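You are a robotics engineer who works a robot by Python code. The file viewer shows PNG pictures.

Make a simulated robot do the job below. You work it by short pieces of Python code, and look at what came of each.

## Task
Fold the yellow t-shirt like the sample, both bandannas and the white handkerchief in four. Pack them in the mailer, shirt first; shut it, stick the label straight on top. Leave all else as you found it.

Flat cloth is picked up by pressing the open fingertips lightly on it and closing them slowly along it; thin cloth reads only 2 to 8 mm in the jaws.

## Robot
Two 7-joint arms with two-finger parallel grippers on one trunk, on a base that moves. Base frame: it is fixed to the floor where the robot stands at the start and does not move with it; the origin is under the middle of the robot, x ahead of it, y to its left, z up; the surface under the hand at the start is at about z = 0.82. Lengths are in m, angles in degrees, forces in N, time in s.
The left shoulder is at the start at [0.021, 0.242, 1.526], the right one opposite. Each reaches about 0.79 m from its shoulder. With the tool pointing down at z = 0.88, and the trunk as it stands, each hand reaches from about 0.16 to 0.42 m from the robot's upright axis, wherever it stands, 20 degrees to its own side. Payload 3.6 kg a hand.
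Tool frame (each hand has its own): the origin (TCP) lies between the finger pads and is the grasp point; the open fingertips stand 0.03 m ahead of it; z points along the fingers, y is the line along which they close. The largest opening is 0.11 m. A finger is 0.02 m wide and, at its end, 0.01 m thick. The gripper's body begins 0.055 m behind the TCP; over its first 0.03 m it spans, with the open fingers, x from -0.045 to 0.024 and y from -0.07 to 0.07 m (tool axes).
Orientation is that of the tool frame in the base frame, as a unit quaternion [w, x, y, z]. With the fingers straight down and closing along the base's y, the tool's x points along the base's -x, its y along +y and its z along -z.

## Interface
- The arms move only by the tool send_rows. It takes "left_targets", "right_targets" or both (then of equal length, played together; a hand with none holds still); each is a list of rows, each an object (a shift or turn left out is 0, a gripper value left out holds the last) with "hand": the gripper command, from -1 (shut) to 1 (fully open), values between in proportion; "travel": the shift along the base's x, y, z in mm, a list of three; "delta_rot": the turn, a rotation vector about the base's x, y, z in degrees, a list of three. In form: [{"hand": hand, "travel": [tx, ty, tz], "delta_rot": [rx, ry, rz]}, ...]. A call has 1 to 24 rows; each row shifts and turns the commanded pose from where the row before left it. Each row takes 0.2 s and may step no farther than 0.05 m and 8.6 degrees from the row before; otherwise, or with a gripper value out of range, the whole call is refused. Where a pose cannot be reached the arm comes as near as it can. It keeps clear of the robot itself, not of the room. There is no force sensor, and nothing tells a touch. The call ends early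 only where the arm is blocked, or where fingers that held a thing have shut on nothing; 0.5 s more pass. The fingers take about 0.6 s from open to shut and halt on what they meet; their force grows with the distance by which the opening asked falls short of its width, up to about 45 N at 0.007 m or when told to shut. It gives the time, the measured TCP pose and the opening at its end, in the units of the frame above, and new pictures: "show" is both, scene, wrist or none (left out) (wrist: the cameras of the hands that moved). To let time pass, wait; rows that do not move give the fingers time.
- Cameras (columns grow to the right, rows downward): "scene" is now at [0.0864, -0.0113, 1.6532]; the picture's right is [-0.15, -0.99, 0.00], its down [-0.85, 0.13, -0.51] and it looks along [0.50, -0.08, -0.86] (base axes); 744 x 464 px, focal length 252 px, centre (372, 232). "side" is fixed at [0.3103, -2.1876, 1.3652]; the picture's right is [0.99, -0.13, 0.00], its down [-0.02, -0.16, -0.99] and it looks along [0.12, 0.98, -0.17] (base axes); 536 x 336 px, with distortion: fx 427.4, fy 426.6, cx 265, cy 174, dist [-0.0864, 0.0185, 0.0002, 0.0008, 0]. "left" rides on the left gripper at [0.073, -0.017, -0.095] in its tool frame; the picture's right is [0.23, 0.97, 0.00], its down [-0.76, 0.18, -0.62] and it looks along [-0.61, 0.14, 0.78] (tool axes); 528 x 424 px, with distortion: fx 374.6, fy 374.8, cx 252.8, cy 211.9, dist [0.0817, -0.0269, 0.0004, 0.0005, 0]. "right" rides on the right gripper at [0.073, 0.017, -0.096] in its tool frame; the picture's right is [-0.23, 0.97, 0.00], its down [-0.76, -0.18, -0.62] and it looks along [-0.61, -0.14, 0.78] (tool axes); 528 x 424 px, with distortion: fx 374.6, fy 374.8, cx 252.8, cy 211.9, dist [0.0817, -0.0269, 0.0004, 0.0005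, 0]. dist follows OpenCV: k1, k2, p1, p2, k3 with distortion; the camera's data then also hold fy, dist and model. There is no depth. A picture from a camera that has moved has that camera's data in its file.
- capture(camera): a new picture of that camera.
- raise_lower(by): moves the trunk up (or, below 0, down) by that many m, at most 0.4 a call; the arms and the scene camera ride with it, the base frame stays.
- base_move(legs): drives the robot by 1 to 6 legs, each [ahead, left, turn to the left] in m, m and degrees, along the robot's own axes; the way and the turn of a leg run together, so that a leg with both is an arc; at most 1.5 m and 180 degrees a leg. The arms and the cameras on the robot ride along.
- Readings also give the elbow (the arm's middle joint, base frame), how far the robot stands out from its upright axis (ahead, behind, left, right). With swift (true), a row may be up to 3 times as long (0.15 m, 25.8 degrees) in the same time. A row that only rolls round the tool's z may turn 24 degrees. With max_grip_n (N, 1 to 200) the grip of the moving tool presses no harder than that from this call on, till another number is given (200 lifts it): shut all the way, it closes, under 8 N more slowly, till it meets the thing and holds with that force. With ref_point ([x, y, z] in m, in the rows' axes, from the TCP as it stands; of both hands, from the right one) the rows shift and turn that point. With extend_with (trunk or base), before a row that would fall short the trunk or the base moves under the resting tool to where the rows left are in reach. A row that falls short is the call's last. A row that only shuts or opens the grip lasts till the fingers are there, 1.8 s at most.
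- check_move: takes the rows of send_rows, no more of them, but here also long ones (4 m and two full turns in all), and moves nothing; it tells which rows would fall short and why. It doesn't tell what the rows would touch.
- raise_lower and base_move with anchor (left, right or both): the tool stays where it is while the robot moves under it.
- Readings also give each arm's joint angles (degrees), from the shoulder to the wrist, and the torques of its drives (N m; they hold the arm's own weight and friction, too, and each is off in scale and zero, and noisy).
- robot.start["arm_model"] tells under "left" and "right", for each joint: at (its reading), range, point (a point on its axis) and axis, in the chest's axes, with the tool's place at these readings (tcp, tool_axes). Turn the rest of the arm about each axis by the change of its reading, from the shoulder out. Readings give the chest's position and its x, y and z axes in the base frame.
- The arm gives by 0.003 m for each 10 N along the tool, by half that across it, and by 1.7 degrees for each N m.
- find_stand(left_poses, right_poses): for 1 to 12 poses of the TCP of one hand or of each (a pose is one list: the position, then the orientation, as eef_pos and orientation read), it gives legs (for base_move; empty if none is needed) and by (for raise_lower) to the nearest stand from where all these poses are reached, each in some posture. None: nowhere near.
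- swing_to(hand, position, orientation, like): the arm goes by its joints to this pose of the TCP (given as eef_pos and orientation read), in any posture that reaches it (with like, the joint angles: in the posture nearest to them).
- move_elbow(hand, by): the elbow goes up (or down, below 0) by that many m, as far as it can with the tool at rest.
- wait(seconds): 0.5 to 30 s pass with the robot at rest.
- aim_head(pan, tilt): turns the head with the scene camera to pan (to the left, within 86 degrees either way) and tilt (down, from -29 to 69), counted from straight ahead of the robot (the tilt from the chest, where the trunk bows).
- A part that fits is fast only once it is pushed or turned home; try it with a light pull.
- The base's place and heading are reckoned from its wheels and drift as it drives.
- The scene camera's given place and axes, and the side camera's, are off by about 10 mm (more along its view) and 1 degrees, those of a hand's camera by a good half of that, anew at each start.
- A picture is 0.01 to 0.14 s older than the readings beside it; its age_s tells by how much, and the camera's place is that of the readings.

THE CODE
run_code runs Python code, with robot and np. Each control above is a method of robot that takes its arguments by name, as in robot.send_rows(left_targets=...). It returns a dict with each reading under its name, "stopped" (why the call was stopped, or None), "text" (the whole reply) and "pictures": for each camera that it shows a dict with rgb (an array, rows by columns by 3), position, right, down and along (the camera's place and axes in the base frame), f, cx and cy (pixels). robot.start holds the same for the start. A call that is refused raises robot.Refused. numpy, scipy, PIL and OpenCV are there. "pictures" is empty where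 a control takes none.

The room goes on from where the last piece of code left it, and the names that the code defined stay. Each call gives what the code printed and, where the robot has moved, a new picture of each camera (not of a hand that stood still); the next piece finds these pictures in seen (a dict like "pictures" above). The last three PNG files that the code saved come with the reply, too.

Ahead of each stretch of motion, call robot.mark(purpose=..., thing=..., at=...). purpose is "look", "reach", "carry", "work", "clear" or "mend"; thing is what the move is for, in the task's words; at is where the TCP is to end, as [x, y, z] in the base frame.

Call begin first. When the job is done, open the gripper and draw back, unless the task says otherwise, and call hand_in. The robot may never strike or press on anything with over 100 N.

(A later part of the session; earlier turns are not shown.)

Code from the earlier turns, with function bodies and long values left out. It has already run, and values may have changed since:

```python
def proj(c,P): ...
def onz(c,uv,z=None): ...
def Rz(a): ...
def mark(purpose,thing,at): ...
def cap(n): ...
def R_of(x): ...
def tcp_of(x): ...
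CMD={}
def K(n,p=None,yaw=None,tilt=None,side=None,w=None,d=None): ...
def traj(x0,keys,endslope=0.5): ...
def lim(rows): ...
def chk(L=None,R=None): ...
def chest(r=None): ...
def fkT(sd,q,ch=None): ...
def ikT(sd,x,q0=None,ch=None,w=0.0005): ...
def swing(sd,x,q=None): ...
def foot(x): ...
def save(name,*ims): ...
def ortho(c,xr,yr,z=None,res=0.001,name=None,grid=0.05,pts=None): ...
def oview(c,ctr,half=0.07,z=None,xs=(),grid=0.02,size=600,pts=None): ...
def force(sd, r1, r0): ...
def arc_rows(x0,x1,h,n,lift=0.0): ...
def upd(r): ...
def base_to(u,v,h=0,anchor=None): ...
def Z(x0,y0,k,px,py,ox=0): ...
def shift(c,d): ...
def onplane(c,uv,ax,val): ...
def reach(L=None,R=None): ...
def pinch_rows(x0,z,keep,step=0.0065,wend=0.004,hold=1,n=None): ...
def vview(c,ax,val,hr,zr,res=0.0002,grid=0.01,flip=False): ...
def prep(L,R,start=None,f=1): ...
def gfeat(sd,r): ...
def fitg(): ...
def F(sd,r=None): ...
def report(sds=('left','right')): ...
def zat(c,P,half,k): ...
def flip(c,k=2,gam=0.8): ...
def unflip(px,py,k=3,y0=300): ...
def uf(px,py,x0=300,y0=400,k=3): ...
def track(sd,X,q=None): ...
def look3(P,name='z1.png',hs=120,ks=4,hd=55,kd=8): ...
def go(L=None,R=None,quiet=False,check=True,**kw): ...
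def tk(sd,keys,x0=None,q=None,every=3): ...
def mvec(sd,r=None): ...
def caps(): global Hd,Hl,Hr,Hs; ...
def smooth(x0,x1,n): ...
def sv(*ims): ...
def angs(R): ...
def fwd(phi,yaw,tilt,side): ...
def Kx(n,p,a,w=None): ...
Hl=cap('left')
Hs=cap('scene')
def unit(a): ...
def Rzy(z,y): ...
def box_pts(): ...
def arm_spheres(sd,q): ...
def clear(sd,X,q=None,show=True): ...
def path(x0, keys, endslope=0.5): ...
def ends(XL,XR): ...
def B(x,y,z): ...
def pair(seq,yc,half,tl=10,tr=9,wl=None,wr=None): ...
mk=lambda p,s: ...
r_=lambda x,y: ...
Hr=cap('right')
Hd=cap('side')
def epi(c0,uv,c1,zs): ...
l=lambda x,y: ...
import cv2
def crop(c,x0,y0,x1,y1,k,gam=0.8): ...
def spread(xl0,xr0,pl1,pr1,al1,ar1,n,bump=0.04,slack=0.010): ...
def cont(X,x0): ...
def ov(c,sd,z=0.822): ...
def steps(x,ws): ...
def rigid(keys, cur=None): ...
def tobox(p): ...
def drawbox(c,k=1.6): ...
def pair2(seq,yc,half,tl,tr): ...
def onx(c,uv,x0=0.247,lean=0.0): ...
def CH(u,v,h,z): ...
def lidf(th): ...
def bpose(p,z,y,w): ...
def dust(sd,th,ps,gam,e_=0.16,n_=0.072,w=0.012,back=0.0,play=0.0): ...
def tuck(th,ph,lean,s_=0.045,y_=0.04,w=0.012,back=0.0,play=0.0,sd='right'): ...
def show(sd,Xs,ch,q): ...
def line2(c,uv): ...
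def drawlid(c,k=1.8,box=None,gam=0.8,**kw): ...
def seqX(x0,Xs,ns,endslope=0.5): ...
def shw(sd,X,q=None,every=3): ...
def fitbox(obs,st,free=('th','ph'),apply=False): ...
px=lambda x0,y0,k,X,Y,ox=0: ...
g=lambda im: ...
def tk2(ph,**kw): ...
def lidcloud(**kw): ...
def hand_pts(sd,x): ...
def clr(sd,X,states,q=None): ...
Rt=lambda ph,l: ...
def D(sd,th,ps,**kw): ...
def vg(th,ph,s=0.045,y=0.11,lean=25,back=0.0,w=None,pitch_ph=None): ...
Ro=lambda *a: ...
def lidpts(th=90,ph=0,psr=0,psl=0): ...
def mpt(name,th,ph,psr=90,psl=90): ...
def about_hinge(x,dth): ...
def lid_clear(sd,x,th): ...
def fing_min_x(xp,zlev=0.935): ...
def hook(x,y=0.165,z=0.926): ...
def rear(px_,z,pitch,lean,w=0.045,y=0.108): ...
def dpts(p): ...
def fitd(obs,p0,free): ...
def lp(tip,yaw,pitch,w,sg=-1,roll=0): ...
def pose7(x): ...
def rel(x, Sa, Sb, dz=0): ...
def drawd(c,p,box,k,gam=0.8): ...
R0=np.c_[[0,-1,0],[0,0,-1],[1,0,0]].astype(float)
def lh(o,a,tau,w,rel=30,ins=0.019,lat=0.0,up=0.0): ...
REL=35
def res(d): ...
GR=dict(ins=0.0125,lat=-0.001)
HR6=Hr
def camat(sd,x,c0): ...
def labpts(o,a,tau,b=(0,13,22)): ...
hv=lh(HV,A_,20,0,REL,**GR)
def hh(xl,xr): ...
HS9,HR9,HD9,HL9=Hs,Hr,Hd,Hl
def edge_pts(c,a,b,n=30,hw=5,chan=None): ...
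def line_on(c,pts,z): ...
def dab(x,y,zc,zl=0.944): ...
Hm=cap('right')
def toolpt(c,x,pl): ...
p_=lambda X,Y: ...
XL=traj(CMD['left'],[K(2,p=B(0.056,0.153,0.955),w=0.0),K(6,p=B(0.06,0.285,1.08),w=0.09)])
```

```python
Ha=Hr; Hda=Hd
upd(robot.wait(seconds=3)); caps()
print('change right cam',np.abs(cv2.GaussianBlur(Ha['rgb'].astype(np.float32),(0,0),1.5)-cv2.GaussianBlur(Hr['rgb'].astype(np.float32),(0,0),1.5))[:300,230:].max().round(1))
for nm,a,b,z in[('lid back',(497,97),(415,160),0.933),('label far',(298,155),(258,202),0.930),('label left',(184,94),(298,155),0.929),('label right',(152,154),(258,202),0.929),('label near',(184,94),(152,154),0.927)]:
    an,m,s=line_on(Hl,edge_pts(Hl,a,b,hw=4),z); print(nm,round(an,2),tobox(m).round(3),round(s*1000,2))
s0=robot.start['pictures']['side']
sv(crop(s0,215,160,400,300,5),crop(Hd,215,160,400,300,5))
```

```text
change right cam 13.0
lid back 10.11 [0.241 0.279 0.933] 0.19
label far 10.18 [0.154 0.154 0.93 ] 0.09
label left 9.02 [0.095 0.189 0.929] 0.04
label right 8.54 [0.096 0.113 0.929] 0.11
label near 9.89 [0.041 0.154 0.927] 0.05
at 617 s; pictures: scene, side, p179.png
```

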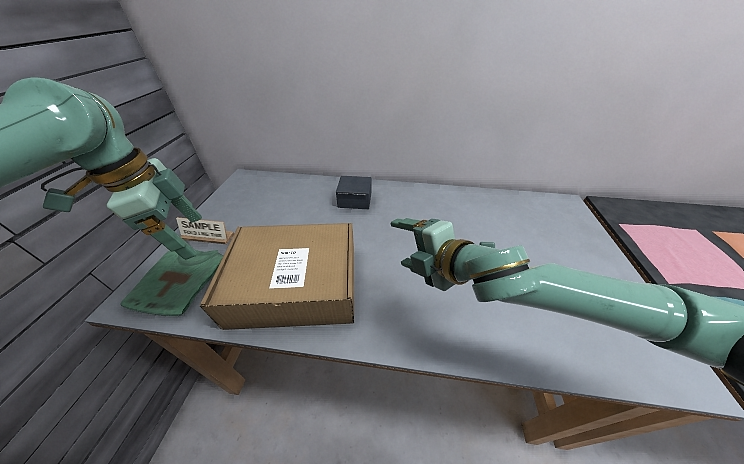

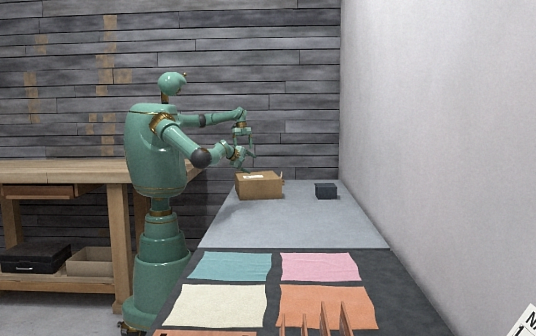

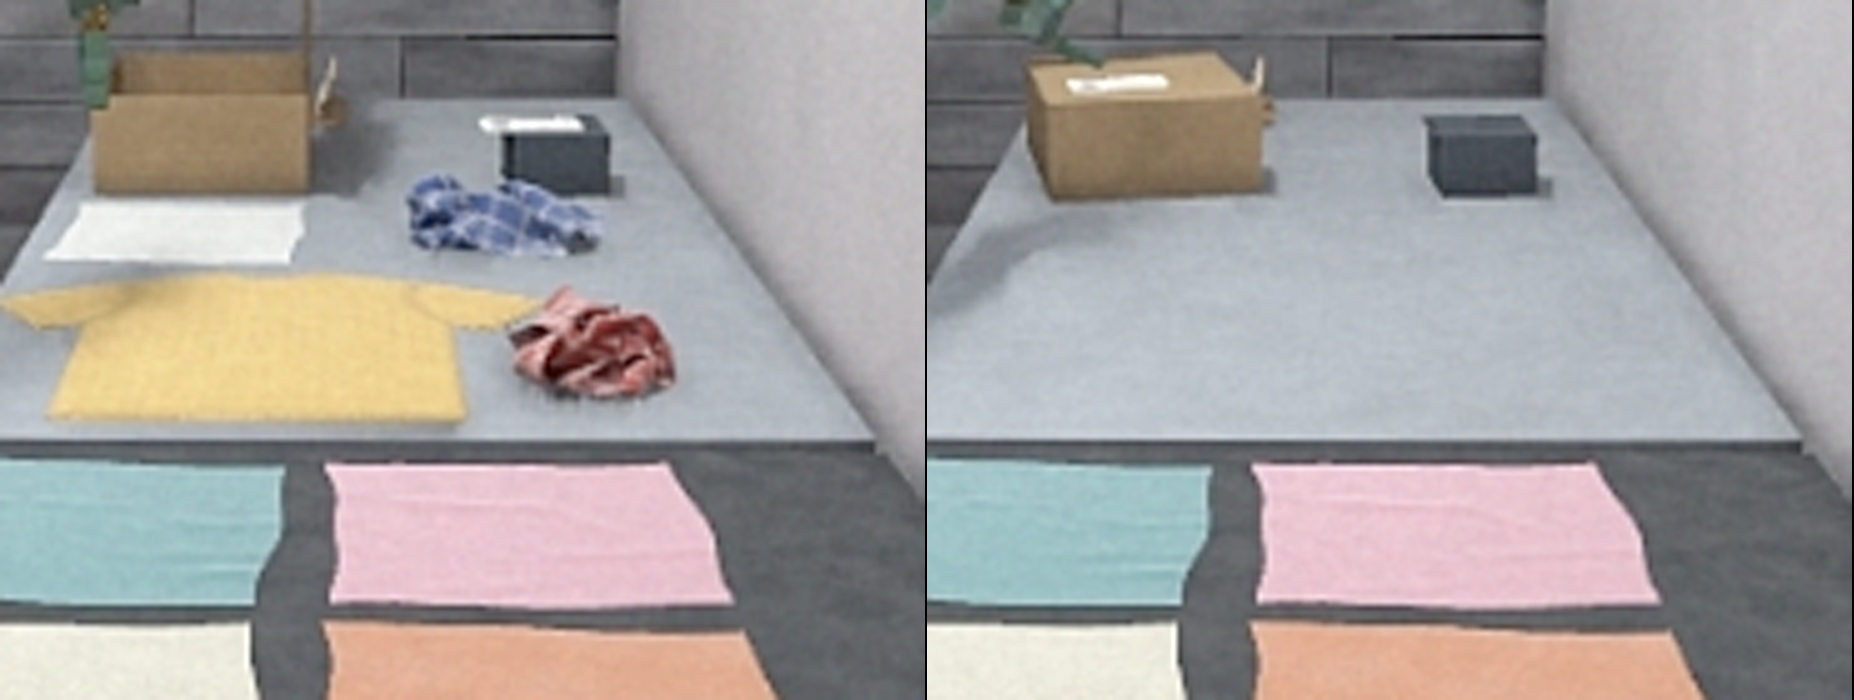

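Request:
hand_in()

```text
Handed in.
```

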